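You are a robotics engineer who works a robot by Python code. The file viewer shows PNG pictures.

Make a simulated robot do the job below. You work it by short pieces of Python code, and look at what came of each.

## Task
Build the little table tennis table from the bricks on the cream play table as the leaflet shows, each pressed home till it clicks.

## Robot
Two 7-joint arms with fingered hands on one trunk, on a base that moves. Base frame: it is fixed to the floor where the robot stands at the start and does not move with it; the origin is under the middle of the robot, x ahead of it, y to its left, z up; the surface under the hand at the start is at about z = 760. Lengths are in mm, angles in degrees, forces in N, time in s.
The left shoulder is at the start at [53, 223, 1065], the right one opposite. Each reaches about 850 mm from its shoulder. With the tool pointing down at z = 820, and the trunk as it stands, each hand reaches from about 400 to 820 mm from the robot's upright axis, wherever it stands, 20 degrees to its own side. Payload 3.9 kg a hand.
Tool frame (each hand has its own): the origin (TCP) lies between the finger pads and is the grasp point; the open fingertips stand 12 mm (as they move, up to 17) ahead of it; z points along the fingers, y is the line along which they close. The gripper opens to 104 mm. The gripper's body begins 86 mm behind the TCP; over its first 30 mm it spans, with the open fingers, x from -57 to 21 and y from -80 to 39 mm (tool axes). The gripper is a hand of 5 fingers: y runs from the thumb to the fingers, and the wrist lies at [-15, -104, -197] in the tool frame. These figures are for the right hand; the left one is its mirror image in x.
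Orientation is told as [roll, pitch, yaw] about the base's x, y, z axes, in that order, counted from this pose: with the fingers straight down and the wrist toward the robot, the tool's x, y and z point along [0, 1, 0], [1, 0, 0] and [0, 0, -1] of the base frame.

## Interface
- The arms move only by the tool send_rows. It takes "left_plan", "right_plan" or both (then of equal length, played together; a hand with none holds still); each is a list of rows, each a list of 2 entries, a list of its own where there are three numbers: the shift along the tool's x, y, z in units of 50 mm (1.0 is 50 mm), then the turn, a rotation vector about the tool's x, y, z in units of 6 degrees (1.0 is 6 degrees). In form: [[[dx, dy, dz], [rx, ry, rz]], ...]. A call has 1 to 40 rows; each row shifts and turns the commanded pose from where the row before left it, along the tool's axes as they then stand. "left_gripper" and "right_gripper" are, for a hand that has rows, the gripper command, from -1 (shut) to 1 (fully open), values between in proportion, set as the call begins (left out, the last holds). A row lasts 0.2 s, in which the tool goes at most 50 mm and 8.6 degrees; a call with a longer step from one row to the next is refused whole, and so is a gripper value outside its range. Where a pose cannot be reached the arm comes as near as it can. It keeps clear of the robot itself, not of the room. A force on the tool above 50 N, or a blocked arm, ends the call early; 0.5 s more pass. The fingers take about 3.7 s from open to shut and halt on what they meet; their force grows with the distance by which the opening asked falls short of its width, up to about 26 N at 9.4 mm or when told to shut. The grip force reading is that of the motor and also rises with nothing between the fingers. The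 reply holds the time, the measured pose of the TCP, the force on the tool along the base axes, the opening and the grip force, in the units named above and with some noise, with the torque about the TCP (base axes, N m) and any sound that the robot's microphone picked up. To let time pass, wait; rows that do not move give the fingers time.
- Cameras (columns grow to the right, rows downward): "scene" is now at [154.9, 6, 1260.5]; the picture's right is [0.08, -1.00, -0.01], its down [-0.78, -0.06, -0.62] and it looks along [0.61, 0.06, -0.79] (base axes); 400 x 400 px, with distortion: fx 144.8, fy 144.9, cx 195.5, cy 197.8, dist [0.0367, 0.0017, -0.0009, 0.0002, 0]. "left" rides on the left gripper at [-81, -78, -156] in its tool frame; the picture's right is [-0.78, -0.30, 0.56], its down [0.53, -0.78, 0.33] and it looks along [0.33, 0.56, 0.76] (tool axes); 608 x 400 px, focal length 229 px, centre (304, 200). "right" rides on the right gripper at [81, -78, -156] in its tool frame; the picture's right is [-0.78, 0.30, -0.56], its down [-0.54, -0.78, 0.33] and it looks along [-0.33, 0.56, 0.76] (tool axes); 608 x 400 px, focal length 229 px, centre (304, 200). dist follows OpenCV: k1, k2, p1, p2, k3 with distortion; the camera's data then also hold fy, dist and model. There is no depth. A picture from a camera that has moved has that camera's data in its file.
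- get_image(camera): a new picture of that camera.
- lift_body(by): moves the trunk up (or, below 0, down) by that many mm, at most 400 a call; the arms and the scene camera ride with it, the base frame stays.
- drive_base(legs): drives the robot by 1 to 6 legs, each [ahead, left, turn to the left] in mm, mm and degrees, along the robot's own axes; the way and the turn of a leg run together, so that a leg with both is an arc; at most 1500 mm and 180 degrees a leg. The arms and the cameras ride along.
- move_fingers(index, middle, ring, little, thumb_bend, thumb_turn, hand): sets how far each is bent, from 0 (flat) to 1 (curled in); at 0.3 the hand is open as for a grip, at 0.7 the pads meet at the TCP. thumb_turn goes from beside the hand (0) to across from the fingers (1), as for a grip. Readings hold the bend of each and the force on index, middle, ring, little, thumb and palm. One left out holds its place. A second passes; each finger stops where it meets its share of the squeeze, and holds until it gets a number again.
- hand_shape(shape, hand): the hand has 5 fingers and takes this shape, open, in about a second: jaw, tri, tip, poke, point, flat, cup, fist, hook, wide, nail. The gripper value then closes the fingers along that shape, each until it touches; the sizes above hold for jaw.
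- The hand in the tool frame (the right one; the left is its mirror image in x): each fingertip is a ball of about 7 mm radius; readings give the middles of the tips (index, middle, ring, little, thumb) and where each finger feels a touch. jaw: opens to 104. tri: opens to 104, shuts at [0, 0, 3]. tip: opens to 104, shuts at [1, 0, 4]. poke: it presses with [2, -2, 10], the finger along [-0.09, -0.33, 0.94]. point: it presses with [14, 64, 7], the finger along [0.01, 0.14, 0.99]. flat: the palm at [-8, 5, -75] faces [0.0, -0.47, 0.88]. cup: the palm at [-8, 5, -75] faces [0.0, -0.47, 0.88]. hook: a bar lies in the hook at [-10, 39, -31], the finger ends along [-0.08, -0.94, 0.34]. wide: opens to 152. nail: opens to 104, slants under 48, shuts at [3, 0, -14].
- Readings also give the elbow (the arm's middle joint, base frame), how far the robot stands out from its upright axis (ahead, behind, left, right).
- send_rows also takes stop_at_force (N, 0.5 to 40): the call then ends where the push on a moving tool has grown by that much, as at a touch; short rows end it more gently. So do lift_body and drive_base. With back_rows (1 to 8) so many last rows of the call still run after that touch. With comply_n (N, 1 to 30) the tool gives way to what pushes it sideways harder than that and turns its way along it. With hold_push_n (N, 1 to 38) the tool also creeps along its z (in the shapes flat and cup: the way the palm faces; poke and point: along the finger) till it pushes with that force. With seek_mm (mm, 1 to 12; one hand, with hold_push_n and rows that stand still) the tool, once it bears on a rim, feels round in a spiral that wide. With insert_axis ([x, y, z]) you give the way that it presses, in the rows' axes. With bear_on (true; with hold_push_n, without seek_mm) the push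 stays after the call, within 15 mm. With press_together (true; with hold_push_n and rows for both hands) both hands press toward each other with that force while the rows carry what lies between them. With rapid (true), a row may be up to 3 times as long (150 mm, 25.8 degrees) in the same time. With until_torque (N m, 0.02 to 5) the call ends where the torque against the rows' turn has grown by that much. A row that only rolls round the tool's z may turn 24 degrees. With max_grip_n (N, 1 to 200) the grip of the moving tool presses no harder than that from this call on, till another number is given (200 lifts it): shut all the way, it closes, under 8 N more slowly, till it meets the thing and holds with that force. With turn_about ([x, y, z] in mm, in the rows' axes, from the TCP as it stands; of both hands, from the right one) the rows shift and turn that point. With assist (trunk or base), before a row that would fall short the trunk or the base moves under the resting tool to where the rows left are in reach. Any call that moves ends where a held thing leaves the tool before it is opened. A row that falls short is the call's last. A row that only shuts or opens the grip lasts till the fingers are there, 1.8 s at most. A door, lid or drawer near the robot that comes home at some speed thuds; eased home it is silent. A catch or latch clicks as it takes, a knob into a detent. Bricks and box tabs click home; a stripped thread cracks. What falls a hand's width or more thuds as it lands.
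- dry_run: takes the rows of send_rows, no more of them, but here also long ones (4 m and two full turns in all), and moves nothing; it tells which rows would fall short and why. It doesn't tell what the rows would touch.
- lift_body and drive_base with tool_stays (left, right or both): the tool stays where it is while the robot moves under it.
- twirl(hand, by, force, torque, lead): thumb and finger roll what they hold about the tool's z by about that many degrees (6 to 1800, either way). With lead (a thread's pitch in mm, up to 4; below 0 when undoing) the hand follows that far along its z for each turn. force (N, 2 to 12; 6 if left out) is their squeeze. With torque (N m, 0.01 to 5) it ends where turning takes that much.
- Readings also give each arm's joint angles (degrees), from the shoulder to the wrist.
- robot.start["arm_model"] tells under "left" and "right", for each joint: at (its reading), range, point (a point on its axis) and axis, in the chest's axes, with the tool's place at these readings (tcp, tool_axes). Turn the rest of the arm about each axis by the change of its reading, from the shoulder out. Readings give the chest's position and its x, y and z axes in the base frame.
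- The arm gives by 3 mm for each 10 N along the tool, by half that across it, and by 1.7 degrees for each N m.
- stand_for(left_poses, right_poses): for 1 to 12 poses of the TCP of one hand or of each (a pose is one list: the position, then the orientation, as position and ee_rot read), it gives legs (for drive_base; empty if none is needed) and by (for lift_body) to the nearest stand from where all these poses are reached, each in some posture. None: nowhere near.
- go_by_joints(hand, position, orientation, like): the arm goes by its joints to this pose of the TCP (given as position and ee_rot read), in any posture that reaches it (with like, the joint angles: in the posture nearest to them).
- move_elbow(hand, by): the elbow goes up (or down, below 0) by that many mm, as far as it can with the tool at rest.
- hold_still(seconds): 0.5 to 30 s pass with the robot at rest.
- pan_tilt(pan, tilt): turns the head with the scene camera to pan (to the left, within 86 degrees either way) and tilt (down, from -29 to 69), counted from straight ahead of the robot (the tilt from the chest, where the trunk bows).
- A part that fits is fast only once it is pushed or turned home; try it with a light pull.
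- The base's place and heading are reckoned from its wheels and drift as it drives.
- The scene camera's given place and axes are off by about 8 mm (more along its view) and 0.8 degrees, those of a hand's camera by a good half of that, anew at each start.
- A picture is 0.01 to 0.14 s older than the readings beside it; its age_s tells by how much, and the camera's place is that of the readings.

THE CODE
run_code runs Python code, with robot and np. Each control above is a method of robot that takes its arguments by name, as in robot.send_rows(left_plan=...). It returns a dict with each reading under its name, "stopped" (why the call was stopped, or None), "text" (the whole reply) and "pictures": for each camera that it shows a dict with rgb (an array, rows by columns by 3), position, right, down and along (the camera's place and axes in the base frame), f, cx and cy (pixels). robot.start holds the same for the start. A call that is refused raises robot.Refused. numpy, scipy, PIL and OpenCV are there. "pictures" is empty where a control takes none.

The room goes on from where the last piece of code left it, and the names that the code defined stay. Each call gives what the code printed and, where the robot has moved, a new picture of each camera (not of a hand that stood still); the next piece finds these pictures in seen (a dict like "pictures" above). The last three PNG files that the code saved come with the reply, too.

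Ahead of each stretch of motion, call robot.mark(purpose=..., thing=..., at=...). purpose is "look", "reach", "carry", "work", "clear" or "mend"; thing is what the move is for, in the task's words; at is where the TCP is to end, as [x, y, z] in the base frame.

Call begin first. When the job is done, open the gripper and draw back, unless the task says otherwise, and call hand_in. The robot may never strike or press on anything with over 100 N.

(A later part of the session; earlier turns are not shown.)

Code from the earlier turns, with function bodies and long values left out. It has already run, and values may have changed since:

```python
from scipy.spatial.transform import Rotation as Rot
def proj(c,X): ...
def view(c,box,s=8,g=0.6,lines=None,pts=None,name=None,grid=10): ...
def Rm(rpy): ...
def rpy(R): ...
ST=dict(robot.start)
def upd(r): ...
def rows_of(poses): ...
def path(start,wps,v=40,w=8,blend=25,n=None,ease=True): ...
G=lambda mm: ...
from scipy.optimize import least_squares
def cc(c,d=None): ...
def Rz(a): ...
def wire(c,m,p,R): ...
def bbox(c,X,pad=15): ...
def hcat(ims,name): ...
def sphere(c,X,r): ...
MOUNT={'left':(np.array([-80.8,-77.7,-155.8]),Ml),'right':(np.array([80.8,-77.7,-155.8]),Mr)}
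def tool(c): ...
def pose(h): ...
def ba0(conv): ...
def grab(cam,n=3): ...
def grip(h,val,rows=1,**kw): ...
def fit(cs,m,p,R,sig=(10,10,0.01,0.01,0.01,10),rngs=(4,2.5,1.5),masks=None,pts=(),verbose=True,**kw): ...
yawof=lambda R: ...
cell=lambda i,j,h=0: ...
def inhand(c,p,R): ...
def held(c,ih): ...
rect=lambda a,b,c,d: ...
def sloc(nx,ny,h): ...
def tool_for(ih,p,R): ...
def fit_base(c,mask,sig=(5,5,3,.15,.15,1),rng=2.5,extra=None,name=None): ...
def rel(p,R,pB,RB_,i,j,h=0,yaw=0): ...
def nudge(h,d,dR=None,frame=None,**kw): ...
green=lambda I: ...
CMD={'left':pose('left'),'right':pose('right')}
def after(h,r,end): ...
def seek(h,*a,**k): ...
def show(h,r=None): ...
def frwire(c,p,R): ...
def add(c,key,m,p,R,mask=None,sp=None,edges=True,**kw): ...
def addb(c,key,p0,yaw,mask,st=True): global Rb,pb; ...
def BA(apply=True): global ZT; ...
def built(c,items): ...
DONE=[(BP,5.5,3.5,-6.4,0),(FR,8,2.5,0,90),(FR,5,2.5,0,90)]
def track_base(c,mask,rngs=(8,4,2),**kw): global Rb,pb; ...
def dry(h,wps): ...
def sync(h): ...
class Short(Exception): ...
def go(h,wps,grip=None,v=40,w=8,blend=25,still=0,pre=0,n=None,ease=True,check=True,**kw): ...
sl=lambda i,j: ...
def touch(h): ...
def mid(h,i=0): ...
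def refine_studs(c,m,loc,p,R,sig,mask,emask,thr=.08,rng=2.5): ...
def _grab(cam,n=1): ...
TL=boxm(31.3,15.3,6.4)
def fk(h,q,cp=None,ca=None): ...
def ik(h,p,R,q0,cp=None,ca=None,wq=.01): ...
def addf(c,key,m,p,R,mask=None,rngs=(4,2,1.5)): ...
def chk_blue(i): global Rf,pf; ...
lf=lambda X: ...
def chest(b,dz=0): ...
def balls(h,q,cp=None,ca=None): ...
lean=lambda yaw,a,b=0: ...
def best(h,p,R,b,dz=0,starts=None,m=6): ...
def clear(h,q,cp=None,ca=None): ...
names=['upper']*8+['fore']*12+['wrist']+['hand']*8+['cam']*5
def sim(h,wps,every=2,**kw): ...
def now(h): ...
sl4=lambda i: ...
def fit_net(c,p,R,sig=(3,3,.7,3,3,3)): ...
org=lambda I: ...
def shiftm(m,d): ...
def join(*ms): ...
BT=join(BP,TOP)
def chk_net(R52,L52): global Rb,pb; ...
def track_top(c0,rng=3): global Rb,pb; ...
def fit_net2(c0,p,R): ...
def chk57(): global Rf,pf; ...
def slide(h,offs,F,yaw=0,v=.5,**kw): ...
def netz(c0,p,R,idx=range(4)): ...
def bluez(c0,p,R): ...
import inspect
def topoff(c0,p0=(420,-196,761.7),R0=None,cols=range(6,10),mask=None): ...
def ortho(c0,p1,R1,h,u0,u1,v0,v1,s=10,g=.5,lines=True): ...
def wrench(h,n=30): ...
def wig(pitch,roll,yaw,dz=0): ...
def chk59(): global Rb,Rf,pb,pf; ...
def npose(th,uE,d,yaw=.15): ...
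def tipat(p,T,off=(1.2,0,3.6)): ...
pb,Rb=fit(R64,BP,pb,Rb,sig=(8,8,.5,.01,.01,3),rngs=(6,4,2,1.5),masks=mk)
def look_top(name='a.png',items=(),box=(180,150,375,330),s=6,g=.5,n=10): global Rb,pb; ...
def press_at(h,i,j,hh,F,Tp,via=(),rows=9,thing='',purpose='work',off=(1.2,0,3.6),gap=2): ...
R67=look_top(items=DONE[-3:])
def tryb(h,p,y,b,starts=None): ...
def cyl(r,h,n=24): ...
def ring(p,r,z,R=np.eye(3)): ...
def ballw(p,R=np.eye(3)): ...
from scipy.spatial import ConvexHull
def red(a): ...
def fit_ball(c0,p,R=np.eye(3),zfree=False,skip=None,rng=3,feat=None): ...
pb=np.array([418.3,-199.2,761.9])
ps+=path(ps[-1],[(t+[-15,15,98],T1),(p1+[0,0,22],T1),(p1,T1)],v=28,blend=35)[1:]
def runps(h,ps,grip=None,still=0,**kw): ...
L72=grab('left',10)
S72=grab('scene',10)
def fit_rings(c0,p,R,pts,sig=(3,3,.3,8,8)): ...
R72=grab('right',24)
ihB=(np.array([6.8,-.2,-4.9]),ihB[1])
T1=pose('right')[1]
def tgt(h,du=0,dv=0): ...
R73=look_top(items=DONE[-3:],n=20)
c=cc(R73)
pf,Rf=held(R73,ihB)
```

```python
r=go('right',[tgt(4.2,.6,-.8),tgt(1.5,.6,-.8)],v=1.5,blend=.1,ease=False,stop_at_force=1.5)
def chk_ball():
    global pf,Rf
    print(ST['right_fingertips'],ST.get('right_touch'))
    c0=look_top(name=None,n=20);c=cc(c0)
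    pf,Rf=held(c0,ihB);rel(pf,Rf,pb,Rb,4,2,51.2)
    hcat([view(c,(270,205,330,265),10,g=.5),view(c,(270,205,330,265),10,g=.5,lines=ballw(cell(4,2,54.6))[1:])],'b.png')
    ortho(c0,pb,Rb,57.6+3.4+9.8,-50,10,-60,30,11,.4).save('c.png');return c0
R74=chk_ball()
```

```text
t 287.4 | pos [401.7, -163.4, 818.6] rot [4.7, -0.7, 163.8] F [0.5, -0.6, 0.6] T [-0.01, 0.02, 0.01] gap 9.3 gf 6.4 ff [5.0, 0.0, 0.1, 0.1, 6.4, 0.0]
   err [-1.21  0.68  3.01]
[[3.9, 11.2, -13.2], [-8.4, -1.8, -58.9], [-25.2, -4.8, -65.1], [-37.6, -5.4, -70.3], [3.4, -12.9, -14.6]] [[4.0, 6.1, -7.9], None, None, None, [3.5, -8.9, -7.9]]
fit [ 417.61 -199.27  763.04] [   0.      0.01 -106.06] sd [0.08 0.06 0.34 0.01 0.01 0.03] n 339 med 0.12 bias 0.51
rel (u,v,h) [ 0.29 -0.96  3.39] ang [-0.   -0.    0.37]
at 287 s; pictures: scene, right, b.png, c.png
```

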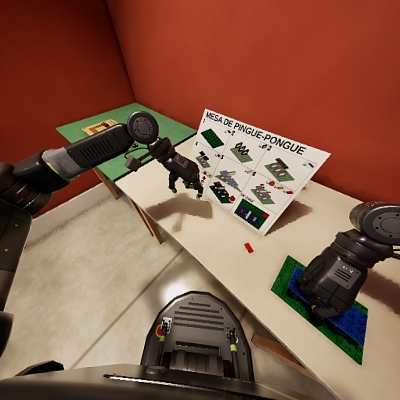

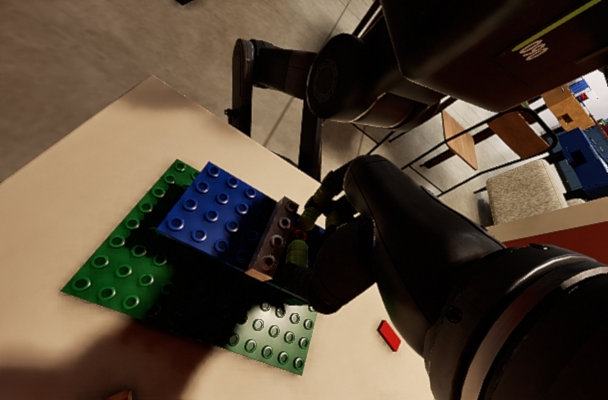

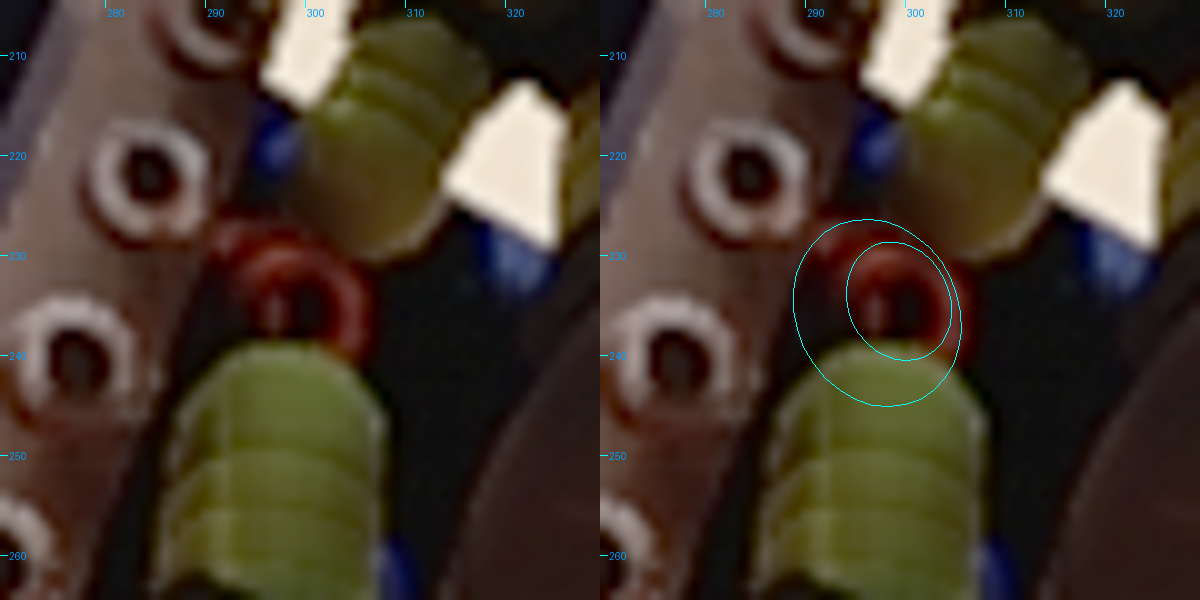

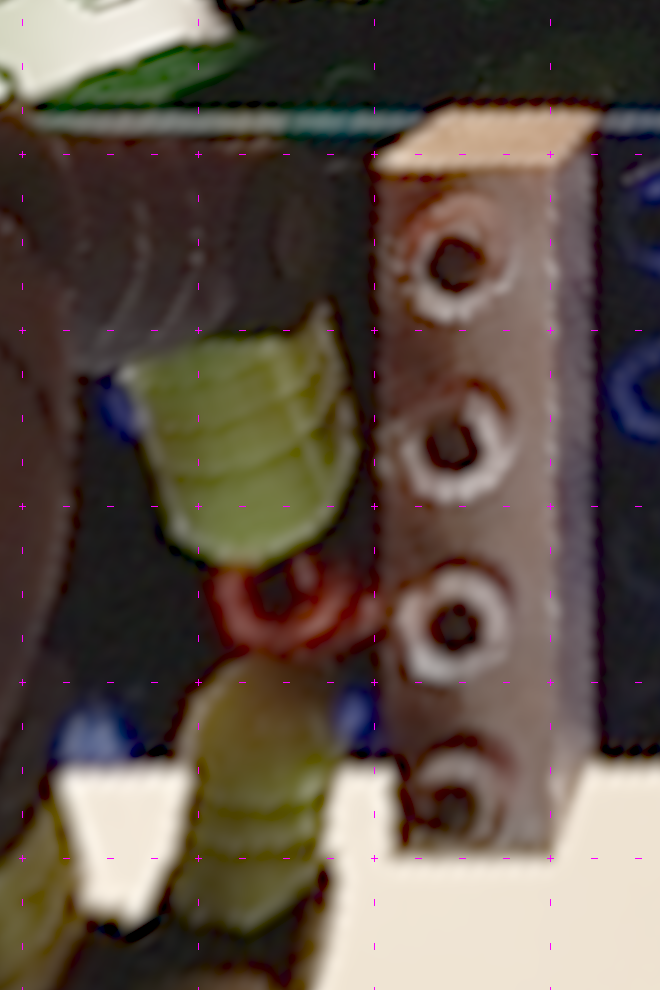

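```python
t,T=pose('right')
robot.mark(purpose='clear',thing='orange ball',at=[float(x) for x in t+[0,0,34]])
r=grip('right',G(21))
R75=chk_ball()
```

```text
t 289.0 | pos [401.7, -163.3, 818.5] rot [4.7, -0.7, 163.8] F [0.0, 0.4, 0.6] T [0.0, -0.03, -0.01] gap 20.1 gf 0.2 ff [0.1, 0.1, 0.1, 0.0, 0.1, 0.0]
   tips [[2.4, 17.8, -12.8], [-9.2, -4.3, -48.4], [3.2, -17.7, -15.0]]
[[2.4, 17.8, -12.8], [-9.2, -4.3, -48.4], [-24.5, -7.3, -56.4], [-36.8, -7.8, -61.9], [3.2, -17.7, -15.0]] [[4.0, 6.1, -7.9], None, None, None, [3.5, -8.9, -7.9]]
fit [ 417.69 -199.24  763.08] [   0.      0.01 -106.05] sd [0.08 0.06 0.34 0.01 0.01 0.03] n 339 med 0.11 bias 0.44
rel (u,v,h) [ 0.25 -1.06  3.26] ang [-0.   -0.01  0.36]
at 289 s; pictures: scene, right, b.png, c.png
```

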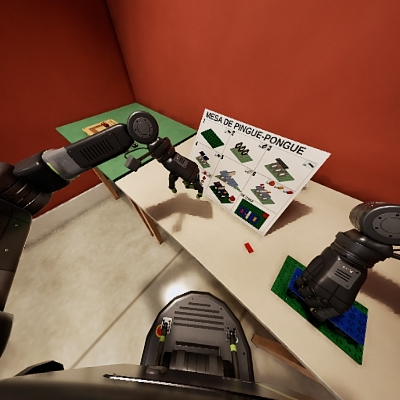

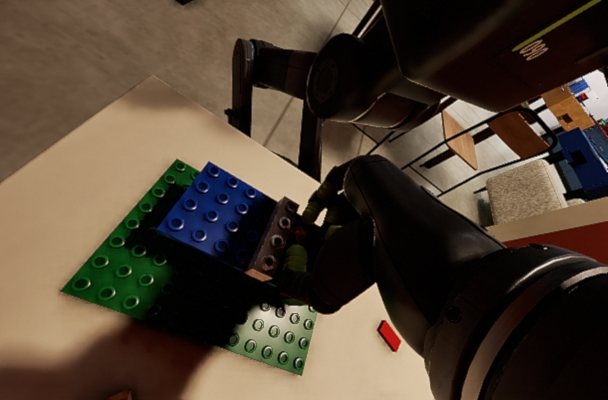

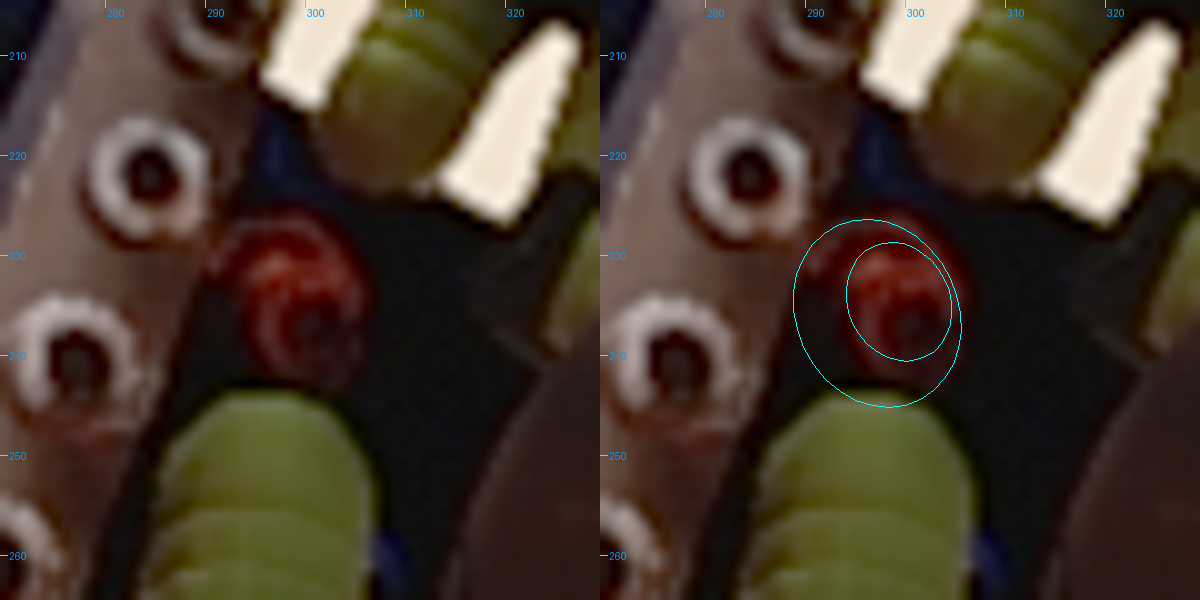

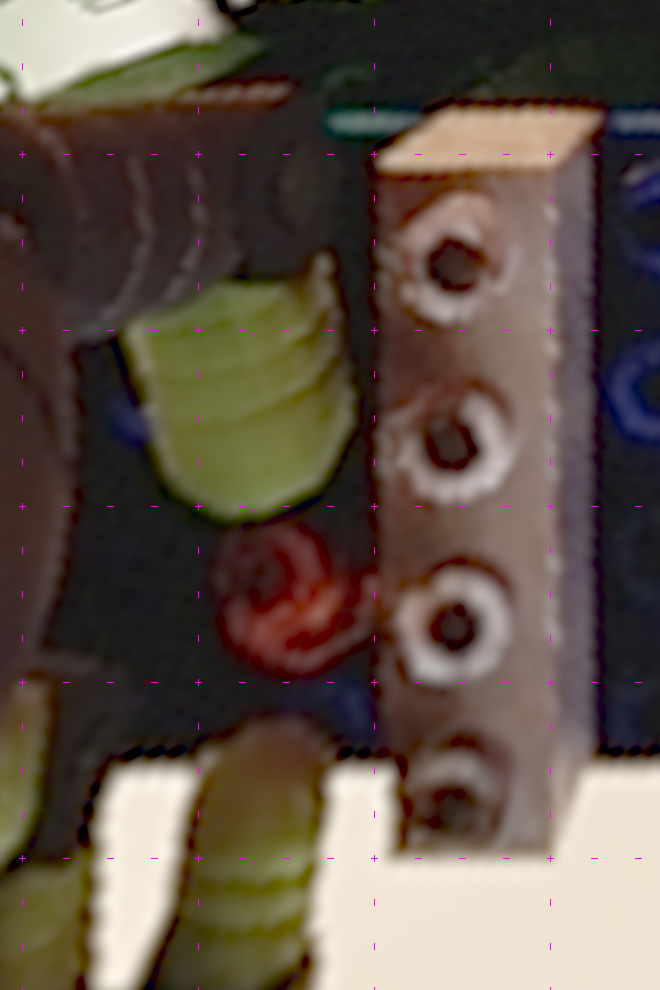

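```python
t,T=pose('right')
Tp=Rm([12,0,164])
PK=np.array([3.5,-1,3.])
p2=tipat(cell(4,2,51.2+13.2+7+16),Tp,PK)
robot.mark(purpose='reach',thing='orange ball',at=[float(x) for x in p2])
go('right',[(t+[0,0,16],T),(p2,Tp)],blend=6)
r=upd(robot.hand_shape(shape='poke',hand='right'));show('right',r);print(r['right_fingertips'])
R76=look_top(name=None,n=24);c=cc(R76)
q=cell(4,2,54.6);uv=proj(c,q+[0,0,6]);bx=(uv[0]-22,uv[1]-22,uv[0]+22,uv[1]+22)
hcat([view(c,bx,14,g=.5),view(c,bx,14,g=.5,lines=ballw(q))],'b.png')
ortho(R76,pb,Rb,57.6+3.4+9.8,-50,10,-60,30,11,.4).save('c.png')
L76=grab('left',10);S76=grab('scene',10)
hcat([view(L76,(315,0,375,40),9,g=.6),view(S76,(300,285,340,325),12,g=.6)],'a.png')
```

```text
t 290.3 | pos [401.6, -165.1, 859.8] rot [12.0, 0.5, 164.2] F [0.1, 0.3, 0.2] T [0.03, 0.0, 0.0] gap 20.6 gf 0.1 ff [0.0, 0.0, 0.1, 0.1, 0.0, 0.1]
   err [0.19 0.29 0.71]
t 291.9 | pos [401.7, -164.9, 859.7] rot [12.0, 0.5, 164.2] F [0.2, -0.7, 0.0] T [0.0, 0.01, -0.02] gap 0.0 gf 0.0 ff [0.0, 0.0, 0.0, 0.0, 0.0, 0.1]
[[1.5, 6.7, 4.8], [-8.8, -3.9, -41.8], [-25.4, -6.6, -52.1], [-37.2, -7.9, -57.2], [11.8, -0.3, -38.3]]
fit [ 418.94 -198.54  761.95] [   0.      0.01 -105.92] sd [0.08 0.08 0.42 0.01 0.01 0.04] n 276 med 0.13 bias -0.12
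at 292 s; pictures: scene, right, b.png, c.png, a.png
```

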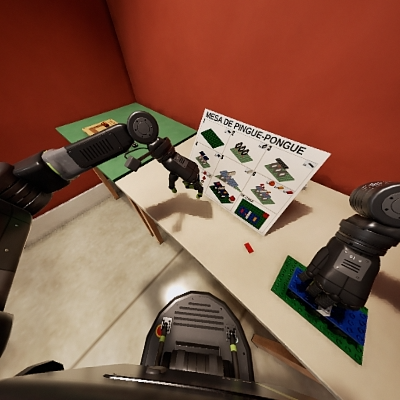

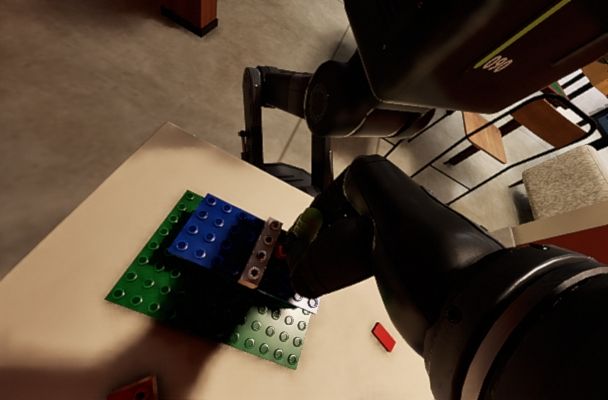

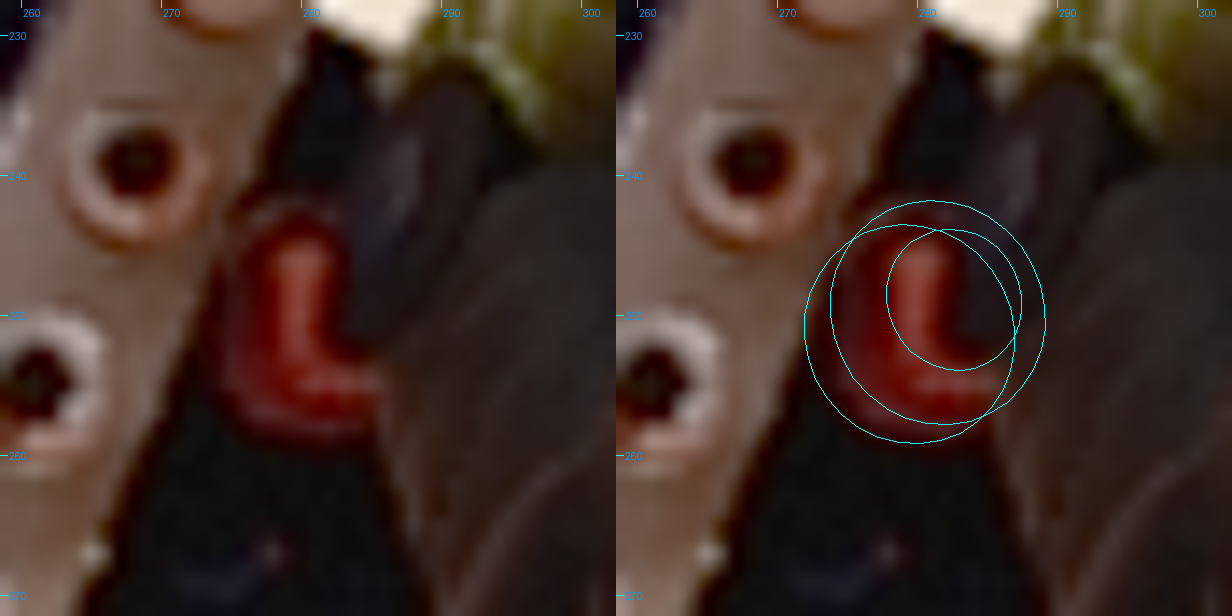

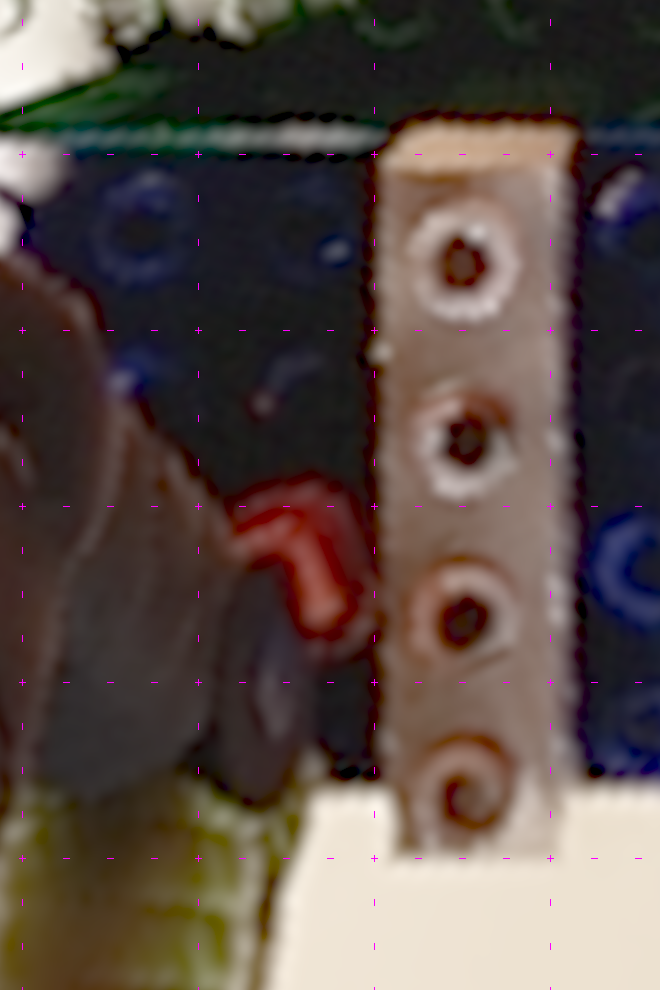

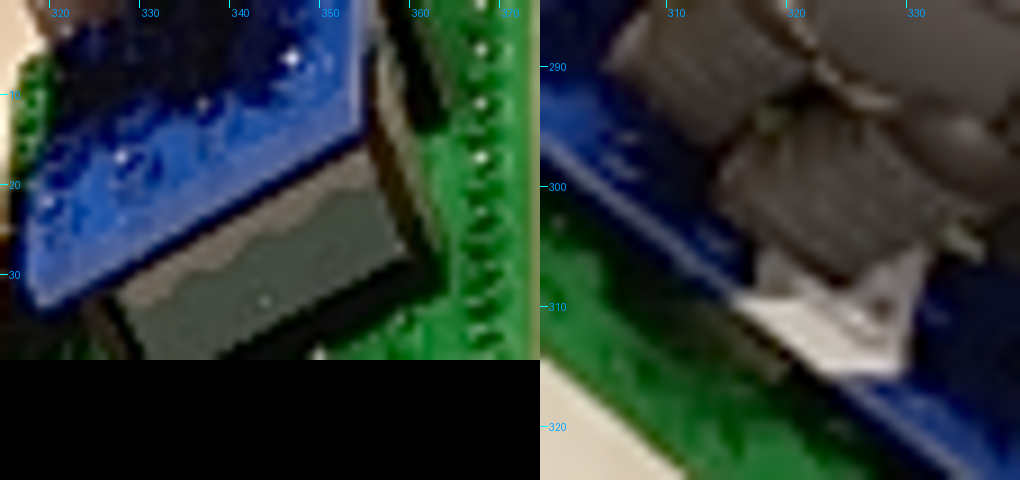

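```python
PK=np.array([3.3,6.3,4.8])
p3=tipat(cell(4,2,51.2+13.2+7)+Rb@[-.3,0,0],Tp,PK)
robot.mark(purpose='work',thing='orange ball',at=[float(x) for x in p3-[0,0,3.4]])
go('right',[(p3+[0,0,8],Tp),(p3+[0,0,1.5],Tp)],v=12,blend=3)
R77=look_top(name=None,n=12)
t,T=tool(R77);print('tip rel',Rb.T@(t+T@PK-cell(4,2,51.2+13.2+7)))
ortho(R77,pb,Rb,57.6+3.4+9.8,-50,10,-60,30,11,.4).save('c.png')
```

```text
t 293.0 | pos [410.7, -166.8, 846.4] rot [12.1, 0.4, 164.1] F [-0.2, 0.3, 0.2] T [0.01, 0.0, -0.02] gap 0.0 gf 0.0 ff [0.0, 0.0, 0.1, 0.0, 0.0, 0.0]
   err [ 0.96 -0.53  1.14]
fit [ 419.69 -199.42  761.73] [   0.      0.01 -106.07] sd [0.1  0.09 0.42 0.01 0.01 0.04] n 276 med 0.15 bias -0.08
tip rel [-0.62  0.07  2.82]
at 293 s; pictures: scene, right, c.png
```

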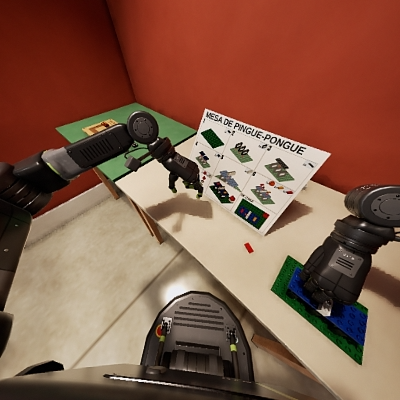

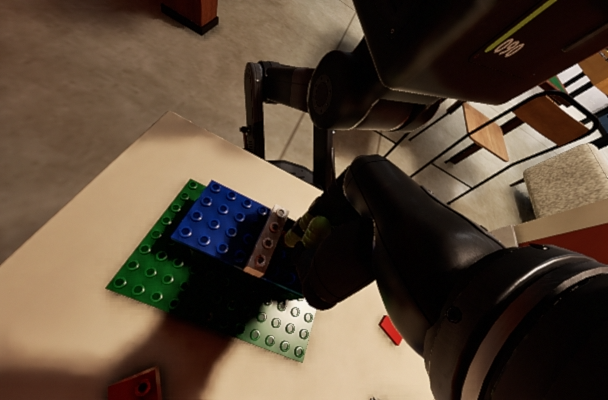

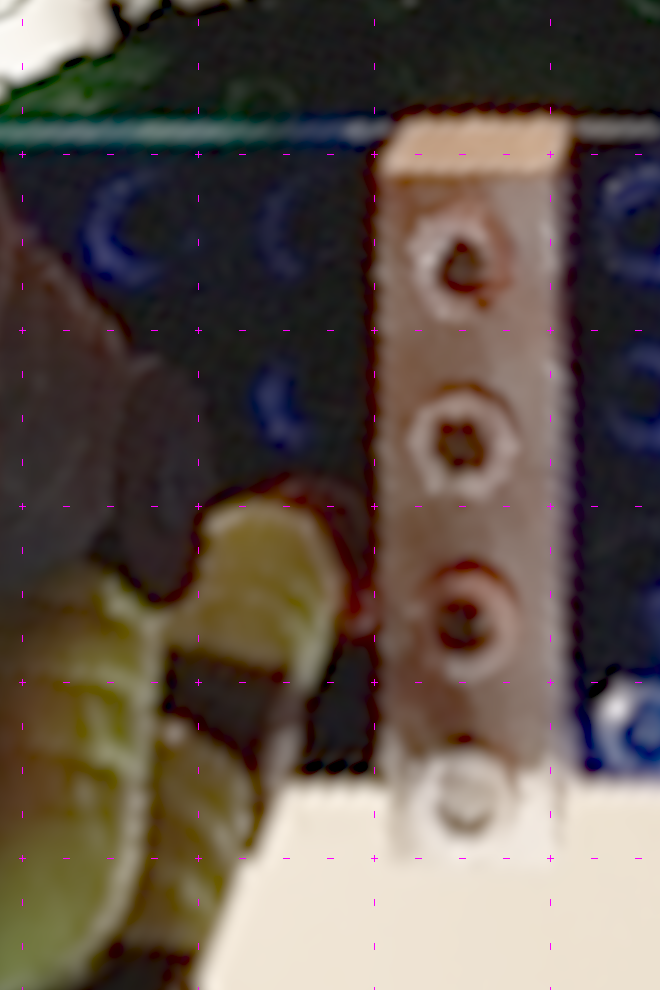

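```python
print(ST['right_fingertips'],ST['right_bend'])
c=cc(R77);t,T=tool(R77);x=t+T@(np.array(ST['right_fingertips'][0])+[1.8,0,0])
print(Rb.T@(x-cell(4,2,51.2+13.2+7)))
view(c,(265,205,330,270),12,g=.5,lines=[sphere(c,x,6.5)]+ballw(cell(4,2,54.6))[1:],name='a.png')
```

```text
[[1.4, 0.6, 3.6], [-8.3, -3.4, -46.6], [-24.9, -6.3, -55.3], [-36.9, -9.1, -61.8], [6.4, -2.9, -41.4]] [0.71, 0.93, 0.95, 0.96, 1.0, 1.0]
[-0.98  5.76  4.01]
at 293 s; pictures: a.png
```

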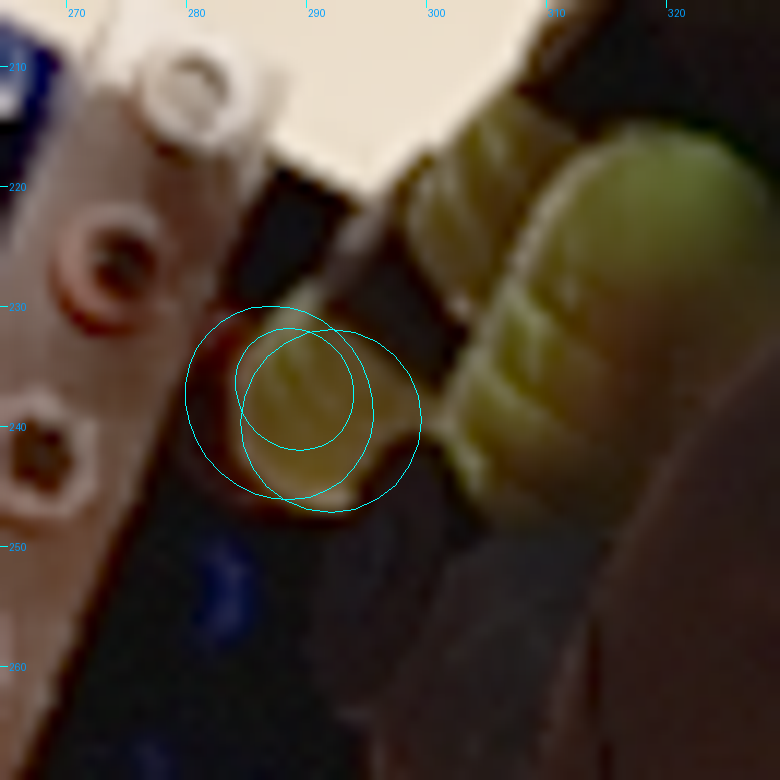

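```python
PK=np.array([3.6,.8,3.6])
p3=tipat(cell(4,2,51.2+13.2+7)+Rb@[-.3,0,0],Tp,PK)
robot.mark(purpose='work',thing='orange ball',at=[float(x) for x in p3-[0,0,3.4]])
go('right',[(p3+[0,0,.8],Tp)],n=2,ease=False)
t,T=pose('right');d=Rb.T@(t+T@PK-cell(4,2,51.2+13.2+7));print('tip rel',d)
if np.abs(d[:2]).max()<2.2: r=seek('right',14,0,7)
R78=look_top(name=None,n=12)
t,T=tool(R78);print('tip rel',Rb.T@(t+T@(np.array(ST['right_fingertips'][0])+[2.2,.2,0])-cell(4,2,51.2+13.2+7)),ST.get('right_touch'))
ortho(R78,pb,Rb,57.6+6.4,-50,10,-60,30,11,.4).save('c.png')
```

```text
t 293.8 | pos [404.8, -165.1, 843.1] rot [12.1, 0.4, 164.2] F [0.9, 0.2, 0.7] T [-0.02, -0.02, 0.03] gap 0.0 gf 0.0 ff [0.1, 0.0, 0.1, 0.0, 0.1, 0.1]
   err [-0.5   0.45 -0.  ]
tip rel [-0.59 -0.57  0.8 ]
t 295.7 | pos [403.8, -165.3, 838.3] rot [12.3, 0.2, 164.2] F [-1.3, -1.3, 14.9] T [0.02, 0.04, -0.02] gap 0.0 gf 0.0 ff [14.6, 0.1, 0.0, 0.0, 0.0, 0.0]
   >> heard: click
   tips [[2.9, -1.3, 3.1], [-8.3, -3.4, -46.6], [6.4, -2.9, -41.4]]
fit [ 419.54 -200.    761.96] [   0.      0.01 -105.99] sd [0.09 0.07 0.4  0.01 0.01 0.03] n 295 med 0.13 bias 0.02
tip rel [ 0.6   0.44 -3.4 ] [[-1.9, 0.7, 9.2], None, None, None, None]
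at 296 s; pictures: scene, right, c.png
```

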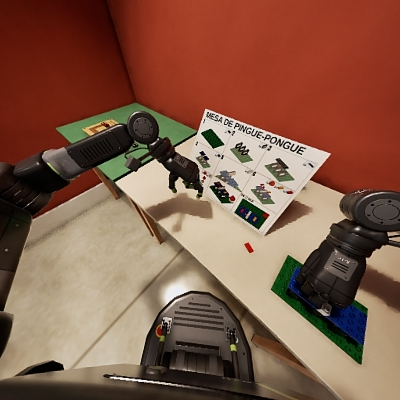

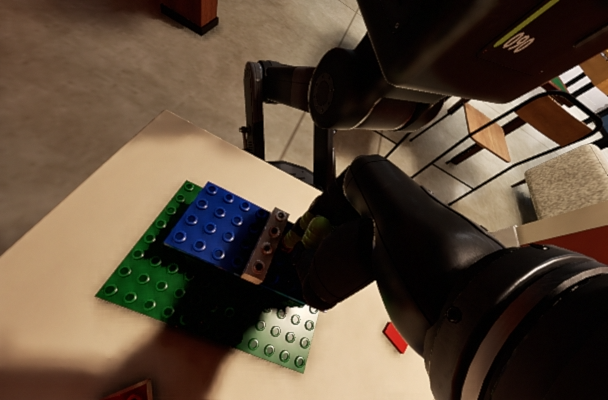

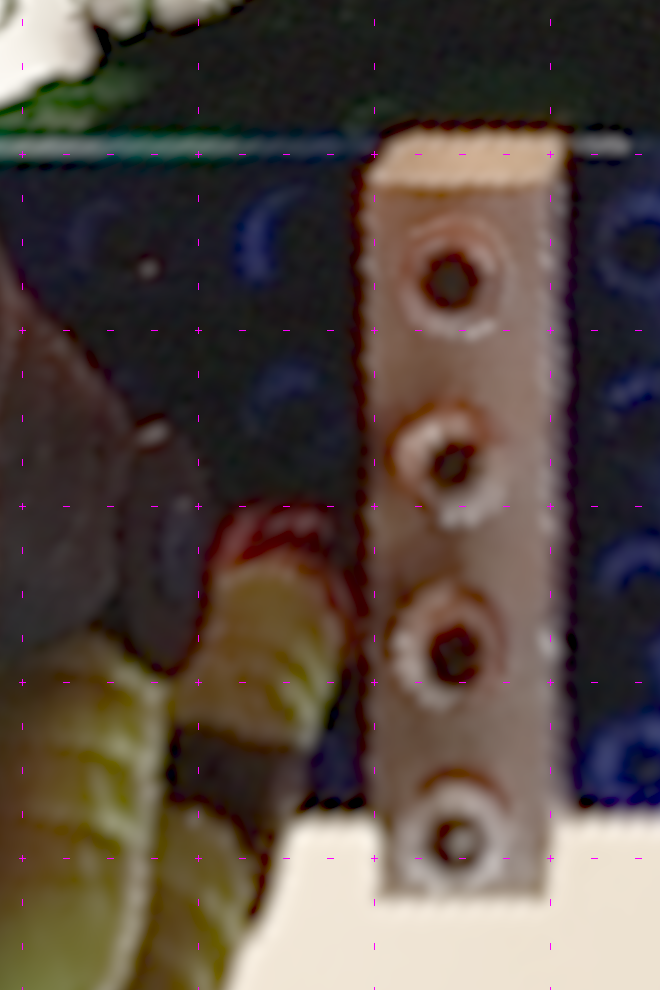

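```python
DONE.append((cyl(7.7,6.4,12),4,2,51.2,0))
pT0=np.array([472,-6,761.9]);
for cs in ([R73],[R72],[R67],[L76]):
    fit(cs,TL,pT0,Rz(47.8),sig=(8,8,.1,.01,.01,5),rngs=(6,4,2,1.5))
pT,RT=fit([R72,R73,R67,L76],TL,pT0,Rz(47.8),sig=(8,8,.1,.01,.01,5),rngs=(6,4,2,1.5))
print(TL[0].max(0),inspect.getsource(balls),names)
NO=np.array([4.,.3,-6.5])
TT=Rm(yawof(RT));hov=tipat([pT[0],pT[1],760.3+14],TT,NO)
t,T=pose('right')
wps=[(t+[0,0,22],T),(t+[15,60,30],Rm(120)),(hov+[-12,-10,50],Rm(60)),(hov,TT)]
sim('right',wps+[(hov-[0,0,14],TT)])
```

```text
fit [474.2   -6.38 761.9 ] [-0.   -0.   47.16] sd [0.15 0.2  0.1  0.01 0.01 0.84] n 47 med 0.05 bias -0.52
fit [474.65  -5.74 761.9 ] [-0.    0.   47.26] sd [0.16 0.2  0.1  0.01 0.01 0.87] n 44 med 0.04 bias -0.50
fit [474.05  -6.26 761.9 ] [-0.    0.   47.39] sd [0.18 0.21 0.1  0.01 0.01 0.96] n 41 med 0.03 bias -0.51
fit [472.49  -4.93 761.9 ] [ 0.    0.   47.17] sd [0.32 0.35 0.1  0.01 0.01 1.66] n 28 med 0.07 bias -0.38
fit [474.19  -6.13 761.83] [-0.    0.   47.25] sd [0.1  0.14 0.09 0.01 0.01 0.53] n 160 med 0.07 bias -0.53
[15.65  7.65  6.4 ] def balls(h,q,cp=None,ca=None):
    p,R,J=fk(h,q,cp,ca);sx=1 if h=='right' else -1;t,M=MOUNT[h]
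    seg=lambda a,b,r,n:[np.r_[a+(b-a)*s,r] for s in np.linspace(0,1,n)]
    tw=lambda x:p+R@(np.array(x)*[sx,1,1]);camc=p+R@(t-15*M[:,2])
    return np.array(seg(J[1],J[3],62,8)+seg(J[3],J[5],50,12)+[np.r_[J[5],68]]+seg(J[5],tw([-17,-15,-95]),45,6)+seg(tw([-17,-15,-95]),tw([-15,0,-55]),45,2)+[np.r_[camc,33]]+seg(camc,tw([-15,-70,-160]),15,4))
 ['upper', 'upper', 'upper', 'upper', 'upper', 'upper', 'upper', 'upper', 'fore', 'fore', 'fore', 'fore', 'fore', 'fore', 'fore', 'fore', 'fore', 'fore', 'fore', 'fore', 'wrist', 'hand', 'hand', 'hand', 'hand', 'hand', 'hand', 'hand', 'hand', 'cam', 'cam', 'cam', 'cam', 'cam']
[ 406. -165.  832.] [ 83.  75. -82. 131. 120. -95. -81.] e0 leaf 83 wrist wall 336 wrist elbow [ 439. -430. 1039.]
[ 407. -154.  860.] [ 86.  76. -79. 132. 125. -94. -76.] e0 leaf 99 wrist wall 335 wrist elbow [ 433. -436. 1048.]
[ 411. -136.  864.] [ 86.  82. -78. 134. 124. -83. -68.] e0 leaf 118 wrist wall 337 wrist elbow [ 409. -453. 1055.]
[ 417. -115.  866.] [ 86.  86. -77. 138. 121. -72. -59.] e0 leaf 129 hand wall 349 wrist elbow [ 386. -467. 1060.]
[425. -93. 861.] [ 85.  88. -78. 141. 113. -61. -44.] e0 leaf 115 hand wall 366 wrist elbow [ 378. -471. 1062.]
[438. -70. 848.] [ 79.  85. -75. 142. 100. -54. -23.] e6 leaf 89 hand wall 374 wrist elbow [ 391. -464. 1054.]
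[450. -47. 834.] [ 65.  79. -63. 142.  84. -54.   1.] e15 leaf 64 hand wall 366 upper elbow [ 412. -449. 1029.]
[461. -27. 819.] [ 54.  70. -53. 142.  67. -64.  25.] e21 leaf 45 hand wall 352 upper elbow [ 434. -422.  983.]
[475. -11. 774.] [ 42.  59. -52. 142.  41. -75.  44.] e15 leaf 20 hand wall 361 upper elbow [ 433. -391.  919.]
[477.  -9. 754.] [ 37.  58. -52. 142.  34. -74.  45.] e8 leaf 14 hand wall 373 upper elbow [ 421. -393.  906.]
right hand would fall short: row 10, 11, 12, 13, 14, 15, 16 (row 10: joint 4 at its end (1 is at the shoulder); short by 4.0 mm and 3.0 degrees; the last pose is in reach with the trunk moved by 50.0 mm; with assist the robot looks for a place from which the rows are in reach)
at 296 s; pictures: scene
```

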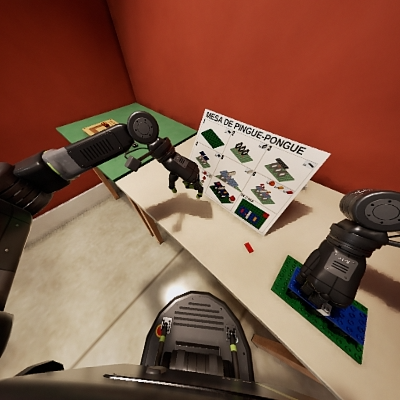

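```python
for a in (-10,):
    TT=lean(yawof(RT),a);print(rpy(TT));hov=tipat([pT[0],pT[1],760.3+14],TT,NO)
    wps=[(t+[0,0,22],T),(t+[25,70,18],Rm(135)),(hov+[-8,-8,28],lean(75,a)),(hov,TT)]
    sim('right',wps+[(hov-[0,0,14],TT)])
print()
CMD['left']=pose('left');tl,Tl=pose('left')
TL_=Rm(yawof(RT)-90);hl=tipat([pT[0],pT[1],760.3+14],TL_,NO*[-1,1,1]);Tq=Rm(yawof(Rb));pl=tipat(cell(2,2.5,54.6),Tq,NO*[-1,1,1])
sim('left',[(hl+[-10,20,50],TL_),(hl-[0,0,14],TL_),(hl+[-10,-10,70],TL_),(pl+[0,0,20],Tq),(pl,Tq)])
```

```text
[-10.     0.    47.25]
[ 406. -165.  832.] [ 83.  75. -82. 131. 120. -95. -81.] e0 leaf 83 wrist wall 336 wrist elbow [ 439. -430. 1039.]
[ 409. -151.  859.] [ 86.  76. -79. 132. 124. -94. -76.] e0 leaf 95 wrist wall 334 wrist elbow [ 436. -433. 1047.]
[ 421. -118.  858.] [ 85.  78. -78. 132. 123. -82. -70.] e0 leaf 103 wrist wall 333 wrist elbow [ 425. -442. 1049.]
[432. -90. 850.] [ 84.  80. -78. 135. 117. -69. -61.] e0 leaf 106 hand wall 343 wrist elbow [ 415. -449. 1050.]
[442. -70. 837.] [ 83.  81. -80. 139. 106. -58. -44.] e0 leaf 89 hand wall 362 wrist elbow [ 411. -451. 1049.]
[452. -51. 822.] [ 79.  80. -81. 142.  88. -51. -21.] e2 leaf 72 hand wall 363 upper elbow [ 416. -447. 1042.]
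[462. -32. 807.] [ 65.  74. -69. 142.  70. -54.   1.] e13 leaf 51 hand wall 352 upper elbow [ 431. -431. 1010.]
[470. -18. 792.] [ 50.  64. -56. 142.  53. -67.  19.] e21 leaf 35 hand wall 350 upper elbow [ 440. -405.  955.]
[475. -12. 777.] [ 43.  54. -52. 142.  38. -83.  34.] e23 leaf 24 hand wall 358 upper elbow [ 442. -368.  902.]
[478. -10. 755.] [ 39.  49. -55. 142.  25. -89.  42.] e16 leaf 17 hand wall 373 upper elbow [ 431. -354.  874.]
right hand would fall short: row 11, 12, 13, 14, 15, 16, 17 (row 11: joint 4 at its end (1 is at the shoulder); short by 6.0 mm and 4.0 degrees; the last pose is in reach with the trunk moved by 50.0 mm; with assist the robot looks for a place from which the rows are in reach)

[506. 244. 882.] [ 88.  37. -73.  97. 108. -75. -43.] e0 leaf 123 hand wall 460 hand elbow [ 249.  506. 1020.]
[496. 188. 866.] [ 87.  35. -76. 106.  97. -66. -24.] e0 leaf 111 hand wall 456 hand elbow [ 260.  497. 1014.]
[484. 115. 845.] [ 86.  28. -80. 114.  78. -62.   6.] e0 leaf 95 hand wall 451 hand elbow [ 289.  470. 1001.]
[471.  42. 825.] [ 83.  16. -83. 117.  58. -68.  33.] e0 leaf 79 hand wall 447 hand elbow [327. 416. 978.]
[474.   2. 771.] [ 77.   9. -88. 112.  46. -67.  41.] e0 leaf 41 hand wall 435 hand elbow [337. 378. 942.]
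[470. -10. 812.] [ 80.   6. -85. 114.  50. -72.  43.] e0 leaf 61 hand wall 435 hand elbow [350. 367. 963.]
[460. -34. 837.] [ 83.   3. -83. 112.  58. -70.  33.] e0 leaf 74 hand wall 437 hand elbow [361. 352. 978.]
[449. -65. 837.] [ 83.  -1. -83. 106.  67. -66.  16.] e0 leaf 79 hand wall 436 hand elbow [369. 330. 979.]
[439. -97. 837.] [ 83.  -6. -82.  99.  77. -65.  -3.] e0 leaf 94 hand wall 436 hand elbow [377. 299. 977.]
[ 429. -127.  836.] [ 82. -13. -81.  90.  86. -68. -22.] e0 leaf 116 hand wall 425 wrist elbow [381. 261. 975.]
[ 424. -143.  816.] [ 79. -16. -83.  85.  89. -68. -31.] e0 leaf 113 wrist wall 413 wrist elbow [379. 240. 964.]
every row is in reach
at 296 s; pictures: scene
```

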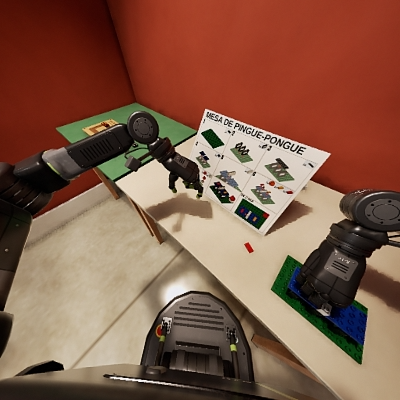

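```python
t,T=pose('right');sync('right');sync('left')
pR1=np.array([545,-290,860.]);TR1=Rm(95)
tm,M=MOUNT['right'];cp=pR1+TR1@tm;A=TR1@M;d=A.T@(cell(2,2.5,55)-cp);print('uv',304+229*d[0]/d[2],200+229*d[1]/d[2],d[2])
wr=[(t+[0,0,28],T),(t+[70,-65,34],Rm(135)),(pR1,TR1)]
wl=[(hl+[-8,20,50],TL_),(hl,TL_)]
def go2(wl,wr,n=None,gl=None,gr=None,dry=False,**kw):
    sync('left');sync('right')
    a=path(CMD['left'],wl,n=n);b=path(CMD['right'],wr,n=n,blend=15);N=max(len(a),len(b))-1
    a=path(CMD['left'],wl,n=N);b=path(CMD['right'],wr,n=N,blend=15)
    args=dict(left_plan=rows_of(a),right_plan=rows_of(b));d=robot.dry_run(**args)
    if 'every row is in reach' not in d['text'] or dry: raise Short(d['text'])
    if gl is not None: args['left_gripper']=gl
    if gr is not None: args['right_gripper']=gr
    r=upd(robot.send_rows(**args,**kw));show('left',r);show('right',r);CMD['left']=a[-1];CMD['right']=b[-1];return r
sim('right',wr)
```

```text
uv 251.37662607486055 83.26706498716392 267.37086175509097
[ 406. -165.  832.] [ 83.  75. -82. 131. 120. -95. -81.] e0 leaf 83 wrist wall 336 wrist elbow [ 439. -430. 1039.]
[ 416. -177.  867.] [ 87.  80. -78. 131. 126. -98. -81.] e0 leaf 103 wrist wall 321 wrist elbow [ 417. -448. 1053.]
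[ 450. -209.  870.] [ 87.  92. -78. 125. 127. -93. -87.] e0 leaf 141 wrist wall 280 wrist elbow [ 360. -479. 1067.]
[ 483. -238.  870.] [ 87.  99. -79. 119. 128. -88. -90.] e0 leaf 158 hand wall 253 wrist elbow [ 321. -493. 1075.]
[ 511. -261.  866.] [ 86. 102. -80. 114. 128. -82. -85.] e0 leaf 166 hand wall 236 wrist elbow [ 303. -498. 1079.]
[ 539. -285.  861.] [ 86. 105. -81. 109. 128. -76. -79.] e0 leaf 181 hand wall 225 wrist elbow [ 289. -500. 1082.]
[ 545. -290.  860.] [ 86. 105. -82. 108. 128. -74. -77.] e0 leaf 186 hand wall 223 wrist elbow [ 287. -501. 1083.]
every row is in reach
at 296 s; pictures: scene
```

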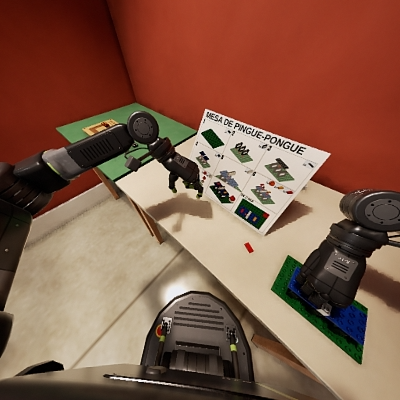

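```python
NOL=np.array([-3.3,-.7,-6.5])
hl=tipat([pT[0]-.8,pT[1]+.6,760.3+12],TL_,NOL);wl=[(hl+[-8,20,50],TL_),(hl,TL_)]
robot.mark(purpose='reach',thing='red 1x2 tile',at=[float(x) for x in hl-[0,0,12]])
r=go2(wl,wr,gl=G(28),max_grip_n=7)
print(ST['left_fingertips'])
L79=grab('left',12);c=cc(L79)
pT,RT=fit(L79,TL,pT,RT,sig=(8,8,.1,.01,.01,5),rngs=(4,2,1.5),feat=lambda a:red(a)*200)
t,T=tool(L79);tp=[t+T@np.array(ST['left_fingertips'][i]) for i in (0,4)]
print('tile in tool',T.T@(pT-t))
view(c,(265,185,355,300),8,g=.6,lines=wire(c,TL,pT,RT)+[sphere(c,x,7) for x in tp],name='a.png')
R79=grab('right',16);c=cc(R79)
view(c,bbox(c,wire(c,BT,pb,Rb),15),5,g=.5,name='b.png')
```

```text
t 299.0 | pos [475.2, -3.9, 764.4] rot [-0.1, 0.1, -42.8] F [0.8, 0.4, -0.1] T [0.02, 0.02, -0.01] gap 28.1 gf 0.0 ff [0.0, 0.0, 0.1, 0.1, 0.1, 0.1]
t 299.0 | pos [545.4, -289.9, 859.2] rot [0.1, -0.2, 94.9] F [-0.5, -0.2, -0.6] T [0.01, 0.04, 0.05] gap 0.0 gf 0.1 ff [0.0, 0.0, 0.1, 0.0, 0.0, 0.0]
[[-2.7, 21.4, -14.2], [8.2, -3.9, -47.5], [24.5, -6.4, -54.7], [37.3, -9.0, -61.2], [-2.3, -22.9, -15.3]]
fit [471.33  -5.41 761.82] [-0.    0.   47.07] sd [0.12 0.1  0.1  0.01 0.01 0.57] n 62 med 0.10 bias -0.20
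tile in tool [-3.73 -1.81  2.59]
at 299 s; pictures: scene, right, left, a.png, b.png
```

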